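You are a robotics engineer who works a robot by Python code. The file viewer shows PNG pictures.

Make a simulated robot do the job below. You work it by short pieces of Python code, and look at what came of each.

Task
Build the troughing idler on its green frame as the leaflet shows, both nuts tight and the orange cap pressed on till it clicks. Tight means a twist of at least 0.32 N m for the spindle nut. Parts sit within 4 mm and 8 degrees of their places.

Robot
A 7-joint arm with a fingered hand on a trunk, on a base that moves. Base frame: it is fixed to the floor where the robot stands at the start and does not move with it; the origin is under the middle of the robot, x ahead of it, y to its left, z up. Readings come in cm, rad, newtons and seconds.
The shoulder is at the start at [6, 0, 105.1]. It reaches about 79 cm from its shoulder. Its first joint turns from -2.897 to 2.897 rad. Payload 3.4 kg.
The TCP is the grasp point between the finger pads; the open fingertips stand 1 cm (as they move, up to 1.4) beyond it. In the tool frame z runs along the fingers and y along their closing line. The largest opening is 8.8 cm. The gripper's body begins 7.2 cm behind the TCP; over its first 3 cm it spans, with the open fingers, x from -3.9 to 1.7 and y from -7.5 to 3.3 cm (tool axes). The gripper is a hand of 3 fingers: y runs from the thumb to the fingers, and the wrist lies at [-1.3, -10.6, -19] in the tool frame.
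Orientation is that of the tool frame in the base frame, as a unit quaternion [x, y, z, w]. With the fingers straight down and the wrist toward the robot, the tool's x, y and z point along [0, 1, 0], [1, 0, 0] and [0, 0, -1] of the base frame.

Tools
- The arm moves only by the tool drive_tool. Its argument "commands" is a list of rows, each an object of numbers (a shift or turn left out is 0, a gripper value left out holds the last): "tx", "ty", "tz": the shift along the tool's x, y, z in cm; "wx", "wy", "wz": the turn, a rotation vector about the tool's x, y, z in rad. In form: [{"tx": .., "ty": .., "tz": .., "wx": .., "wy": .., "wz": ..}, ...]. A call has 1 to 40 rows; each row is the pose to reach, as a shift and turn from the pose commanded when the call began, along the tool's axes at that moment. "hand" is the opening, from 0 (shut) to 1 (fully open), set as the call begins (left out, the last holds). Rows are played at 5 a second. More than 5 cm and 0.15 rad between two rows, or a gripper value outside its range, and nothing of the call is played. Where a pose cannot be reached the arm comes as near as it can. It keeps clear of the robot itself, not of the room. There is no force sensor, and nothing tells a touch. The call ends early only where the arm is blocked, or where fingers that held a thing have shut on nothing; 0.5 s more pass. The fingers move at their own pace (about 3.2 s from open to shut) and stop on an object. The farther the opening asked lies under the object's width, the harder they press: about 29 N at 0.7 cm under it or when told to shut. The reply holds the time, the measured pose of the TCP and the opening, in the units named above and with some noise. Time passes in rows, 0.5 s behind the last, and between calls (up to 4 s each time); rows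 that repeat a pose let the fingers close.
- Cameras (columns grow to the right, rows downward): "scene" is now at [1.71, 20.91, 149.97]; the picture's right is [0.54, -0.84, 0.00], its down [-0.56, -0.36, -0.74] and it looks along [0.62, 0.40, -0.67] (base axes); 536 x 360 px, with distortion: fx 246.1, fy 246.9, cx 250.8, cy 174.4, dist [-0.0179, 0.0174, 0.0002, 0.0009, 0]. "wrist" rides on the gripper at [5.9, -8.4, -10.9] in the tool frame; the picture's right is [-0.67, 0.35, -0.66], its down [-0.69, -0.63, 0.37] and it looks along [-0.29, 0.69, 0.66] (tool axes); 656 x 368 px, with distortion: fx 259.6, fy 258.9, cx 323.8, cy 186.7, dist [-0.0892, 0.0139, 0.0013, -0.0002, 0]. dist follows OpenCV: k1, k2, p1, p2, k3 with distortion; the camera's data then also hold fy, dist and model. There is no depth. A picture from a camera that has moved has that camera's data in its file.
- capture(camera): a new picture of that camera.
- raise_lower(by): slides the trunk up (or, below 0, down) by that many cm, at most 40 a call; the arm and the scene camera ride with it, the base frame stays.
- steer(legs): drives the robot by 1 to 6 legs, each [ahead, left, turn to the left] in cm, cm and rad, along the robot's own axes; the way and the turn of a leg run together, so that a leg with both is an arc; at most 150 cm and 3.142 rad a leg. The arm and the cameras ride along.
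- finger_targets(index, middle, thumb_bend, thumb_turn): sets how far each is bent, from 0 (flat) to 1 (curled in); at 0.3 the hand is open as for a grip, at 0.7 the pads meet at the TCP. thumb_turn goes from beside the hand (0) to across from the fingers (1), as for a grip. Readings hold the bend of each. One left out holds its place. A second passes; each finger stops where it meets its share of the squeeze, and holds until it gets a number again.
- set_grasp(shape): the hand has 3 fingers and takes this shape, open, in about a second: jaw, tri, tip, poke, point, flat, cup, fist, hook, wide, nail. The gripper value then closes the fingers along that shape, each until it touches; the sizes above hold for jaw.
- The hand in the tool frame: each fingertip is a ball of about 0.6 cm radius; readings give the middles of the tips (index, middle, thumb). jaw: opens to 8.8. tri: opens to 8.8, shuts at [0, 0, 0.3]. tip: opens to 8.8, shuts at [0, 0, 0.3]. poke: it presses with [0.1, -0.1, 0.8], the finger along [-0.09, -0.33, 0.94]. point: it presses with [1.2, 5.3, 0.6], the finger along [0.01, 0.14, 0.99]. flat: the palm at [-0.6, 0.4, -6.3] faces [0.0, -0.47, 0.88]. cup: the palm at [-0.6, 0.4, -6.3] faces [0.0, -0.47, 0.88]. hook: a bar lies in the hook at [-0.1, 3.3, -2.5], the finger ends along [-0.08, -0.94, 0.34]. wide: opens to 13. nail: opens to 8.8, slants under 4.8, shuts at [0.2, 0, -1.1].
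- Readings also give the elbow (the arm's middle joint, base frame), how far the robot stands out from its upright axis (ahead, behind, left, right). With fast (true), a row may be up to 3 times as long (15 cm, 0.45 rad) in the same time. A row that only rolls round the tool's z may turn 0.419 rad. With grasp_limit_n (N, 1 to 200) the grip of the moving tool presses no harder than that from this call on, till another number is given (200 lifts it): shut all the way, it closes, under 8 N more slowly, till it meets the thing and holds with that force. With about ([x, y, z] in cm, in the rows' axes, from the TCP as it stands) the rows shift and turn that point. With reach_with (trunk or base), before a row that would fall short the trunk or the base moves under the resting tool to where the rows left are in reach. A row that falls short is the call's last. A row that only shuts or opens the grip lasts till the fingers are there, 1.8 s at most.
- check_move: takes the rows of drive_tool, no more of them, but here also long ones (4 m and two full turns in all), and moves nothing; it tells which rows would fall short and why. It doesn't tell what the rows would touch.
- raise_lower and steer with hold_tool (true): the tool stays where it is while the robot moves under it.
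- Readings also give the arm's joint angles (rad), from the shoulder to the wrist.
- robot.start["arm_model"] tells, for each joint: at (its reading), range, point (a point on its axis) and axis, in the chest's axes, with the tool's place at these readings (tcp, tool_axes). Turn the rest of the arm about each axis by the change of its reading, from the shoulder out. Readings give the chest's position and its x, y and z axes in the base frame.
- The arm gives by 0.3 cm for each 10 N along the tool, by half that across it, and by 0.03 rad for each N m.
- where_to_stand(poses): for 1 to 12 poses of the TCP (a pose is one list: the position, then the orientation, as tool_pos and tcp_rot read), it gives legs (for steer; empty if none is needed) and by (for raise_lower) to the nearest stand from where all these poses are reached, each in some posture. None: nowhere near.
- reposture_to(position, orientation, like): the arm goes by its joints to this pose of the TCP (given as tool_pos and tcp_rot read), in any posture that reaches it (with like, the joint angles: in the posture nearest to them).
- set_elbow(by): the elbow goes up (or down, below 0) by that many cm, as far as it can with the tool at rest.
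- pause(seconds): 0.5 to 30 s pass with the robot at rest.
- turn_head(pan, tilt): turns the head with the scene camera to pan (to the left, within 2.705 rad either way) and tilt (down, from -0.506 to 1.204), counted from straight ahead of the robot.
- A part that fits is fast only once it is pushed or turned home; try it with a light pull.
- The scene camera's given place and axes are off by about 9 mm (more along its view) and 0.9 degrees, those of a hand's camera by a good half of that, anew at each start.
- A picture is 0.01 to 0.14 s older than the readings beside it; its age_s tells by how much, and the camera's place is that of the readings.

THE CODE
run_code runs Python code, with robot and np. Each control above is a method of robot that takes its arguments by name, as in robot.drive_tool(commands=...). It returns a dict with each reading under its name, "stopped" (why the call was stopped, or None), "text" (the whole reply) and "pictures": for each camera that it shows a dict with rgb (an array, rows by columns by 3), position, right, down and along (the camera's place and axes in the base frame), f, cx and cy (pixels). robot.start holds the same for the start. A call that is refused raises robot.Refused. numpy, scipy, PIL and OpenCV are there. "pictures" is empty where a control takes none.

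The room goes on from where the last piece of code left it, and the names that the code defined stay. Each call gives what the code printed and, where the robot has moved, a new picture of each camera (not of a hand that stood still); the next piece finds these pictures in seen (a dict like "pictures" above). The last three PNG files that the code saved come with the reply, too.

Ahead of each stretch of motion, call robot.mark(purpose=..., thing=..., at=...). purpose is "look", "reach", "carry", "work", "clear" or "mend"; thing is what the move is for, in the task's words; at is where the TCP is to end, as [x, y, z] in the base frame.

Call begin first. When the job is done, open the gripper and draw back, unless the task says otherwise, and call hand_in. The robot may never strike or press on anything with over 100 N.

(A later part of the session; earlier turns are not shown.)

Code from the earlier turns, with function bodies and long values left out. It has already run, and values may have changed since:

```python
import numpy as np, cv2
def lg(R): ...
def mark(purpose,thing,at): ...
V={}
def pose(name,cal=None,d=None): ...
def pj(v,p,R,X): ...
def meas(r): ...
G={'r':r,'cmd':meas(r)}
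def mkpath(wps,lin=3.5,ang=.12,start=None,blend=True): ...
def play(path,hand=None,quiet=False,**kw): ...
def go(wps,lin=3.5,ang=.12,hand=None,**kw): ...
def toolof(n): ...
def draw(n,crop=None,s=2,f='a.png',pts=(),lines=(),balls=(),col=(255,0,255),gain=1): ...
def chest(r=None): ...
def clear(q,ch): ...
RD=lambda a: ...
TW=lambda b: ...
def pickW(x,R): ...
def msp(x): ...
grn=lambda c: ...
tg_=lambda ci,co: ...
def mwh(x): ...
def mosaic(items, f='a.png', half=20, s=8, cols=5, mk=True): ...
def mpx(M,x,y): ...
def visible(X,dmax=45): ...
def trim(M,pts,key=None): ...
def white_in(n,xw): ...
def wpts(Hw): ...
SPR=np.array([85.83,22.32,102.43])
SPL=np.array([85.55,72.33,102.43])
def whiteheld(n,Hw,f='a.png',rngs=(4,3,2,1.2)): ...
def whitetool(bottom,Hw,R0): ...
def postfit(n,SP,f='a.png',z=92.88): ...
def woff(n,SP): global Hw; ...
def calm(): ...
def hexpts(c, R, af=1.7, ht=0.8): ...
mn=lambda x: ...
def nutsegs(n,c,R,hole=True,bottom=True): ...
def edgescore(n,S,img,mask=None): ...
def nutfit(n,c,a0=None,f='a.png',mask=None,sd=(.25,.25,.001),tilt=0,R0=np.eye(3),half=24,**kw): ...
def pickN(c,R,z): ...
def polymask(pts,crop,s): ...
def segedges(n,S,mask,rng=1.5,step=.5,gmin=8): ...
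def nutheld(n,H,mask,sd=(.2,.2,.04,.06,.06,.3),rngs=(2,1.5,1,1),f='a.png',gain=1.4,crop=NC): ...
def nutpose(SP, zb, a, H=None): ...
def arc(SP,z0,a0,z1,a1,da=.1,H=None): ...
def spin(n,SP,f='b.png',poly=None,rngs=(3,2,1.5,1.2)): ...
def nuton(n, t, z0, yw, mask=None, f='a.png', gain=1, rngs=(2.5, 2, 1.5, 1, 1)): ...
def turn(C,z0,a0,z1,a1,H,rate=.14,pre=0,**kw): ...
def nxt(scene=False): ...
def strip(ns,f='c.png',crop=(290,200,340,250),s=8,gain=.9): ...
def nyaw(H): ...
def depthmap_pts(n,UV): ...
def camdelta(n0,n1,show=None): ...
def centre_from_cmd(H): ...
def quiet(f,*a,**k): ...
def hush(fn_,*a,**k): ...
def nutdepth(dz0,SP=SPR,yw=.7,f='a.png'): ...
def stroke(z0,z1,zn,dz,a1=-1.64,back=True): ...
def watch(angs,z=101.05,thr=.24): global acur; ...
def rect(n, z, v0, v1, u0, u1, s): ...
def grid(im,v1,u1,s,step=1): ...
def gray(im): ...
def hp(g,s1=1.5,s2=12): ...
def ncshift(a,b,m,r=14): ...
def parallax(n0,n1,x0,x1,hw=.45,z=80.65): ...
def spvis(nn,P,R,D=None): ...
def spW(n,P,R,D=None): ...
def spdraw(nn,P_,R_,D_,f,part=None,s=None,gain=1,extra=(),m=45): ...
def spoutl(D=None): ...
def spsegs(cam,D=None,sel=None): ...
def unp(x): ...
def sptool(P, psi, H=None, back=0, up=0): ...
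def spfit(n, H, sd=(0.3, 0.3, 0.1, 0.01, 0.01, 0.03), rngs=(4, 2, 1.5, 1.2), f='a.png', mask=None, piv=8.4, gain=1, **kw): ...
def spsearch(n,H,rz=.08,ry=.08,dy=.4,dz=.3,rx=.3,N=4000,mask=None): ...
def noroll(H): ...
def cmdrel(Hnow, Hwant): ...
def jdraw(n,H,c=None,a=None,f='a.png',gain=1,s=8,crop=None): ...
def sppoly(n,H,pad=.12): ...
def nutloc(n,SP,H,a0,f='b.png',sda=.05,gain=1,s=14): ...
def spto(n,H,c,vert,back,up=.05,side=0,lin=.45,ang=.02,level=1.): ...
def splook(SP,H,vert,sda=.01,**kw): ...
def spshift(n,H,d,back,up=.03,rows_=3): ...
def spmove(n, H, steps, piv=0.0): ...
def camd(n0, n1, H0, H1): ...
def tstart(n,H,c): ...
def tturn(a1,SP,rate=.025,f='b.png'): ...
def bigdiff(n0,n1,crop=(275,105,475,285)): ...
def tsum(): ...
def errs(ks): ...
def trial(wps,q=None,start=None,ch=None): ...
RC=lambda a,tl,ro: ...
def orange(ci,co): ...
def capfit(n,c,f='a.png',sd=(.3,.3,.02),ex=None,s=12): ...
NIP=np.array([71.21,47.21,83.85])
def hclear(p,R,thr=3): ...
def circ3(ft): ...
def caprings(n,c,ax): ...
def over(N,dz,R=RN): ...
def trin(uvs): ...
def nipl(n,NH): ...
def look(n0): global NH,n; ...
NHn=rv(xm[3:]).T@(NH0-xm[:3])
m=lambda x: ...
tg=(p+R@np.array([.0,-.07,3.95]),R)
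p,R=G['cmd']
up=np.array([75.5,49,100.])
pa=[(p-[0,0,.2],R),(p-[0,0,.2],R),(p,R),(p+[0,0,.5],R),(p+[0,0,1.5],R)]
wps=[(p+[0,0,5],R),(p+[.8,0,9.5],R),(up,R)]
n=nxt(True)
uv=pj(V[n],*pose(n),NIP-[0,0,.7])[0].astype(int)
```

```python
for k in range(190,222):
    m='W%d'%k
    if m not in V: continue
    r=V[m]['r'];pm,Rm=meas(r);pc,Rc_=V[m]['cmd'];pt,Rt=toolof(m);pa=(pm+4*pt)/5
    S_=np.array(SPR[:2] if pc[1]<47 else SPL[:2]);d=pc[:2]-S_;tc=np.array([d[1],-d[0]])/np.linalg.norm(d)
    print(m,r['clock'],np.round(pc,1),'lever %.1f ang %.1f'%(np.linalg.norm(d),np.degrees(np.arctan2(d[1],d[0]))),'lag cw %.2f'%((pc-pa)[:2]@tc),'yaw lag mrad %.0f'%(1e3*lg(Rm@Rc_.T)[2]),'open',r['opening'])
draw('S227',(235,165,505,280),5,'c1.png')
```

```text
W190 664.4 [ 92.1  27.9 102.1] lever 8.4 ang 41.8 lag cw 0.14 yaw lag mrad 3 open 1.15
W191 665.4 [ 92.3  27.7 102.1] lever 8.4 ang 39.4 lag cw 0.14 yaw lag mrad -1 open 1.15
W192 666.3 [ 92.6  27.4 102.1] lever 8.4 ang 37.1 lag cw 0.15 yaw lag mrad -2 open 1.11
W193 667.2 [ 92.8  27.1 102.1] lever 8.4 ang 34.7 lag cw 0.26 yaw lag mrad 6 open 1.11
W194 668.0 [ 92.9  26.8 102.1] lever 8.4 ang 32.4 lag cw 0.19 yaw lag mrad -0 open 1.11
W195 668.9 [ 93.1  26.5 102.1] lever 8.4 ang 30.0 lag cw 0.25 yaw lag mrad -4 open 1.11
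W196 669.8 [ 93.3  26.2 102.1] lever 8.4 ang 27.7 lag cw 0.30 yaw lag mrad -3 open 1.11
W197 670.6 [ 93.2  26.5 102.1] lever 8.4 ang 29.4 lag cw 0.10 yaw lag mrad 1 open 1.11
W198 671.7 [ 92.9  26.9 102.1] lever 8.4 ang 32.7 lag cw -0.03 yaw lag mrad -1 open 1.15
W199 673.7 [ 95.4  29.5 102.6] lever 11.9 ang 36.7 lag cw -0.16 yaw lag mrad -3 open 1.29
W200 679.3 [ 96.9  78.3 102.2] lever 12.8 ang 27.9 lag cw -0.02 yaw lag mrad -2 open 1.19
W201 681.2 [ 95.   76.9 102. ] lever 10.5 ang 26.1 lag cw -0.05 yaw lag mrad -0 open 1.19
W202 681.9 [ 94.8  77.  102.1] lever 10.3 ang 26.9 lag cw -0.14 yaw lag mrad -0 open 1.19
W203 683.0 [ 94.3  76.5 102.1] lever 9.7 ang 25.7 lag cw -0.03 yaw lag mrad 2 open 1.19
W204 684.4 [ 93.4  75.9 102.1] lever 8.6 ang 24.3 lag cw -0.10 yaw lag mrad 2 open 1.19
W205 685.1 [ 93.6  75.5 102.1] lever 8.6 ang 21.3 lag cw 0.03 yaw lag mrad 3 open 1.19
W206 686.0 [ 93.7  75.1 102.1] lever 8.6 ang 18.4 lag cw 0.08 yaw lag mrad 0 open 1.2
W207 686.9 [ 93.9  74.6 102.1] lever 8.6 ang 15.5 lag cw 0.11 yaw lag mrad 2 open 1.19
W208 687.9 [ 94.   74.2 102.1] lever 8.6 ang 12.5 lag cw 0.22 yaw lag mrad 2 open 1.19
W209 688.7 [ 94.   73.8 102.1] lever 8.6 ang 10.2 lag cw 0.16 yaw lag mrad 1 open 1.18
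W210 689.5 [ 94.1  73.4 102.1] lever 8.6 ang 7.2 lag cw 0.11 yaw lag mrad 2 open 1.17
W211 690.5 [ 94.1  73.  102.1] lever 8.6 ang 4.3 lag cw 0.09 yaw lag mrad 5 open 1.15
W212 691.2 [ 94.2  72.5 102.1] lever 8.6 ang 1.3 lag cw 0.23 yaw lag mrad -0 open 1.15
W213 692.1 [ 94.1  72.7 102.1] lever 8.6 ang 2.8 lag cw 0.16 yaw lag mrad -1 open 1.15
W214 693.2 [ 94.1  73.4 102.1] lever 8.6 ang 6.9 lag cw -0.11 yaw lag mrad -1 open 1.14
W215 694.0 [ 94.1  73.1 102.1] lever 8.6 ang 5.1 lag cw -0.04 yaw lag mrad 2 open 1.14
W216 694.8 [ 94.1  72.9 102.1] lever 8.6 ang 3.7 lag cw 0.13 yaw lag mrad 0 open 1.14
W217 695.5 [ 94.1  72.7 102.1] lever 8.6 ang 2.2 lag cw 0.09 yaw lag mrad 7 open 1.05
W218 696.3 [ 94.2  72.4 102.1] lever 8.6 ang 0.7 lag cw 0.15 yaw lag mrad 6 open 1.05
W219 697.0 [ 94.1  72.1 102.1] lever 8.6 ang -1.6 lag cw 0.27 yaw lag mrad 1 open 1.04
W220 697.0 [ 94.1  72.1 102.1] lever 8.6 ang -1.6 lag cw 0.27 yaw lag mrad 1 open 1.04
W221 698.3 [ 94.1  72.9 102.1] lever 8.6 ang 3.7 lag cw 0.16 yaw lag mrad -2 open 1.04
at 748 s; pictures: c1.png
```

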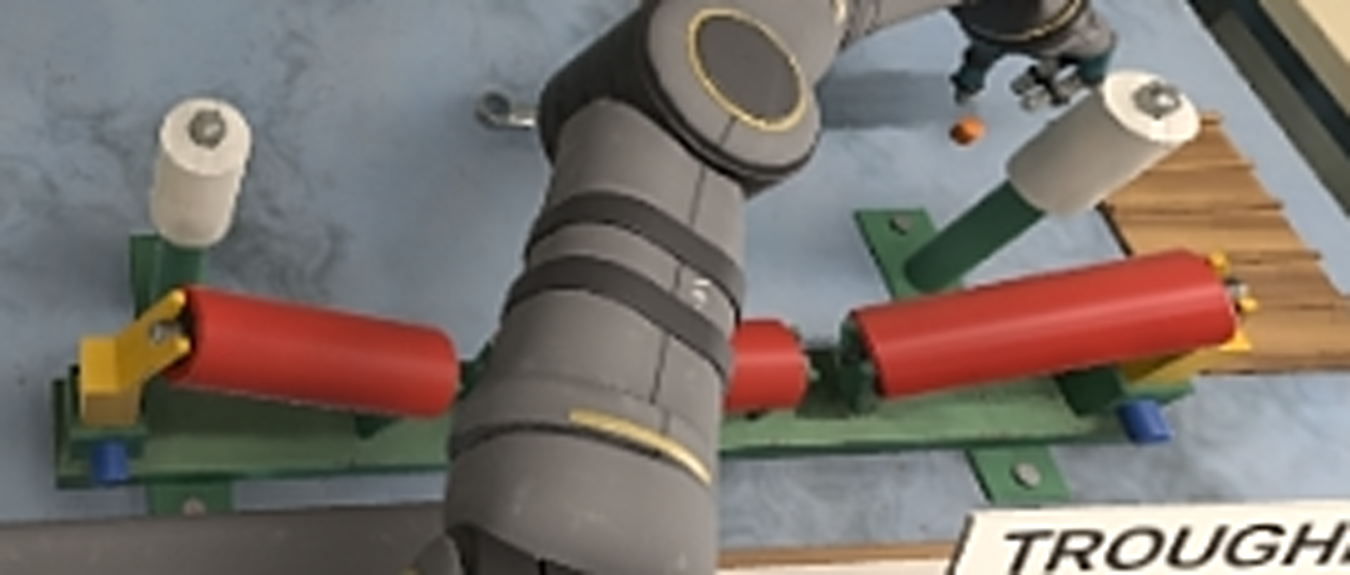

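```python
p,R=G['cmd'];end=np.array([76.,53.,109.])
trial([(end,R)],ch=chest())
mark('clear','troughing idler',end)
go([(end,R)],1.3,.1,hand=1)
n=nxt(True);print({k:(round(float(d),1),m) for k,(d,m) in clear(np.array(G['r']['joint angles']),chest()).items() if d<20})
draw(n,(0,0,656,368),2,'c1.png');draw('S'+n[1:],(150,60,536,300),3,'c2.png')
```

```text
q [-0.95  1.11 -1.72  1.66  0.66  1.18  0.78] sw -1.28 q6min 0.96 dq 0.04 err 0.000 {}
t 750.2 stop None p [ 76.01  53.07 109.13] err [0.01 0.07 0.13] [0.002 0.001 0.003] open 8.02 q [-0.94  1.12 -1.72  1.65  0.67  1.19  0.78] chest [ 27.1  65.2 111.7]
{'board': (10.4, 'palm'), 'gusL': (15.1, 'pip'), 'spL': (18.5, 'ttip'), 'forks': (17.2, 'ttip'), 'mid': (17.0, 'ftip'), 'wingL': (16.3, 'ttip')}
at 751 s; pictures: scene, wrist, c1.png, c2.png
```

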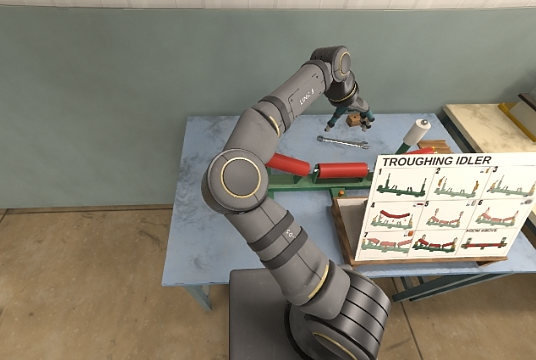

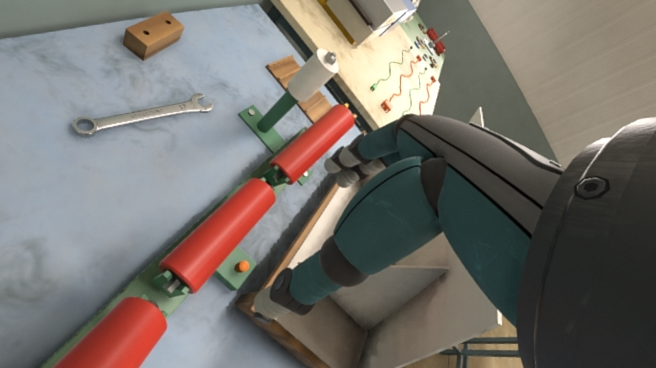

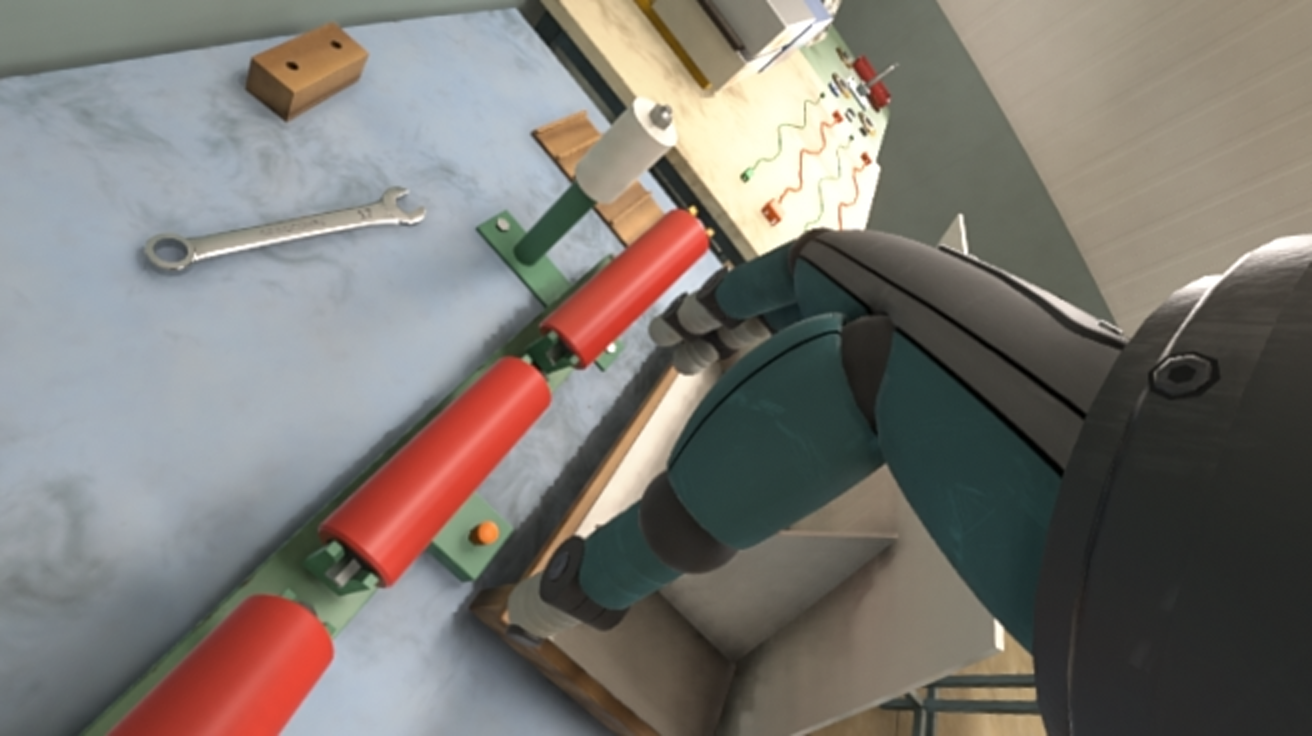

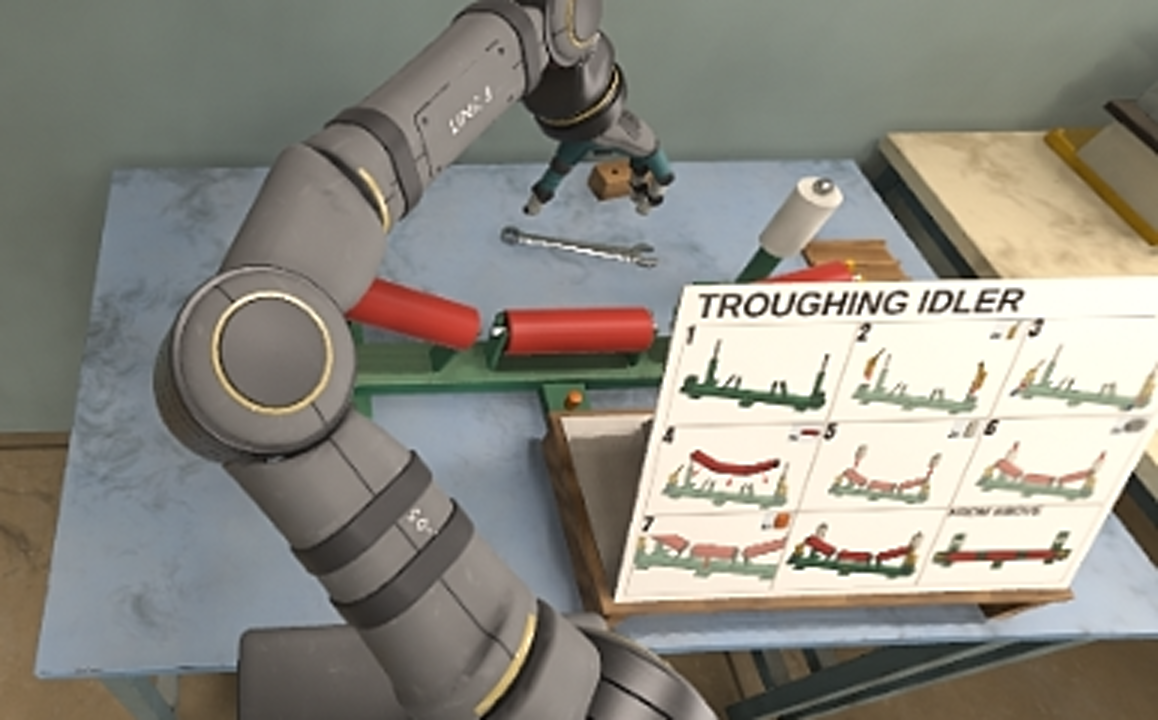

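Request:
hand_in()

```text
Handed in.
```

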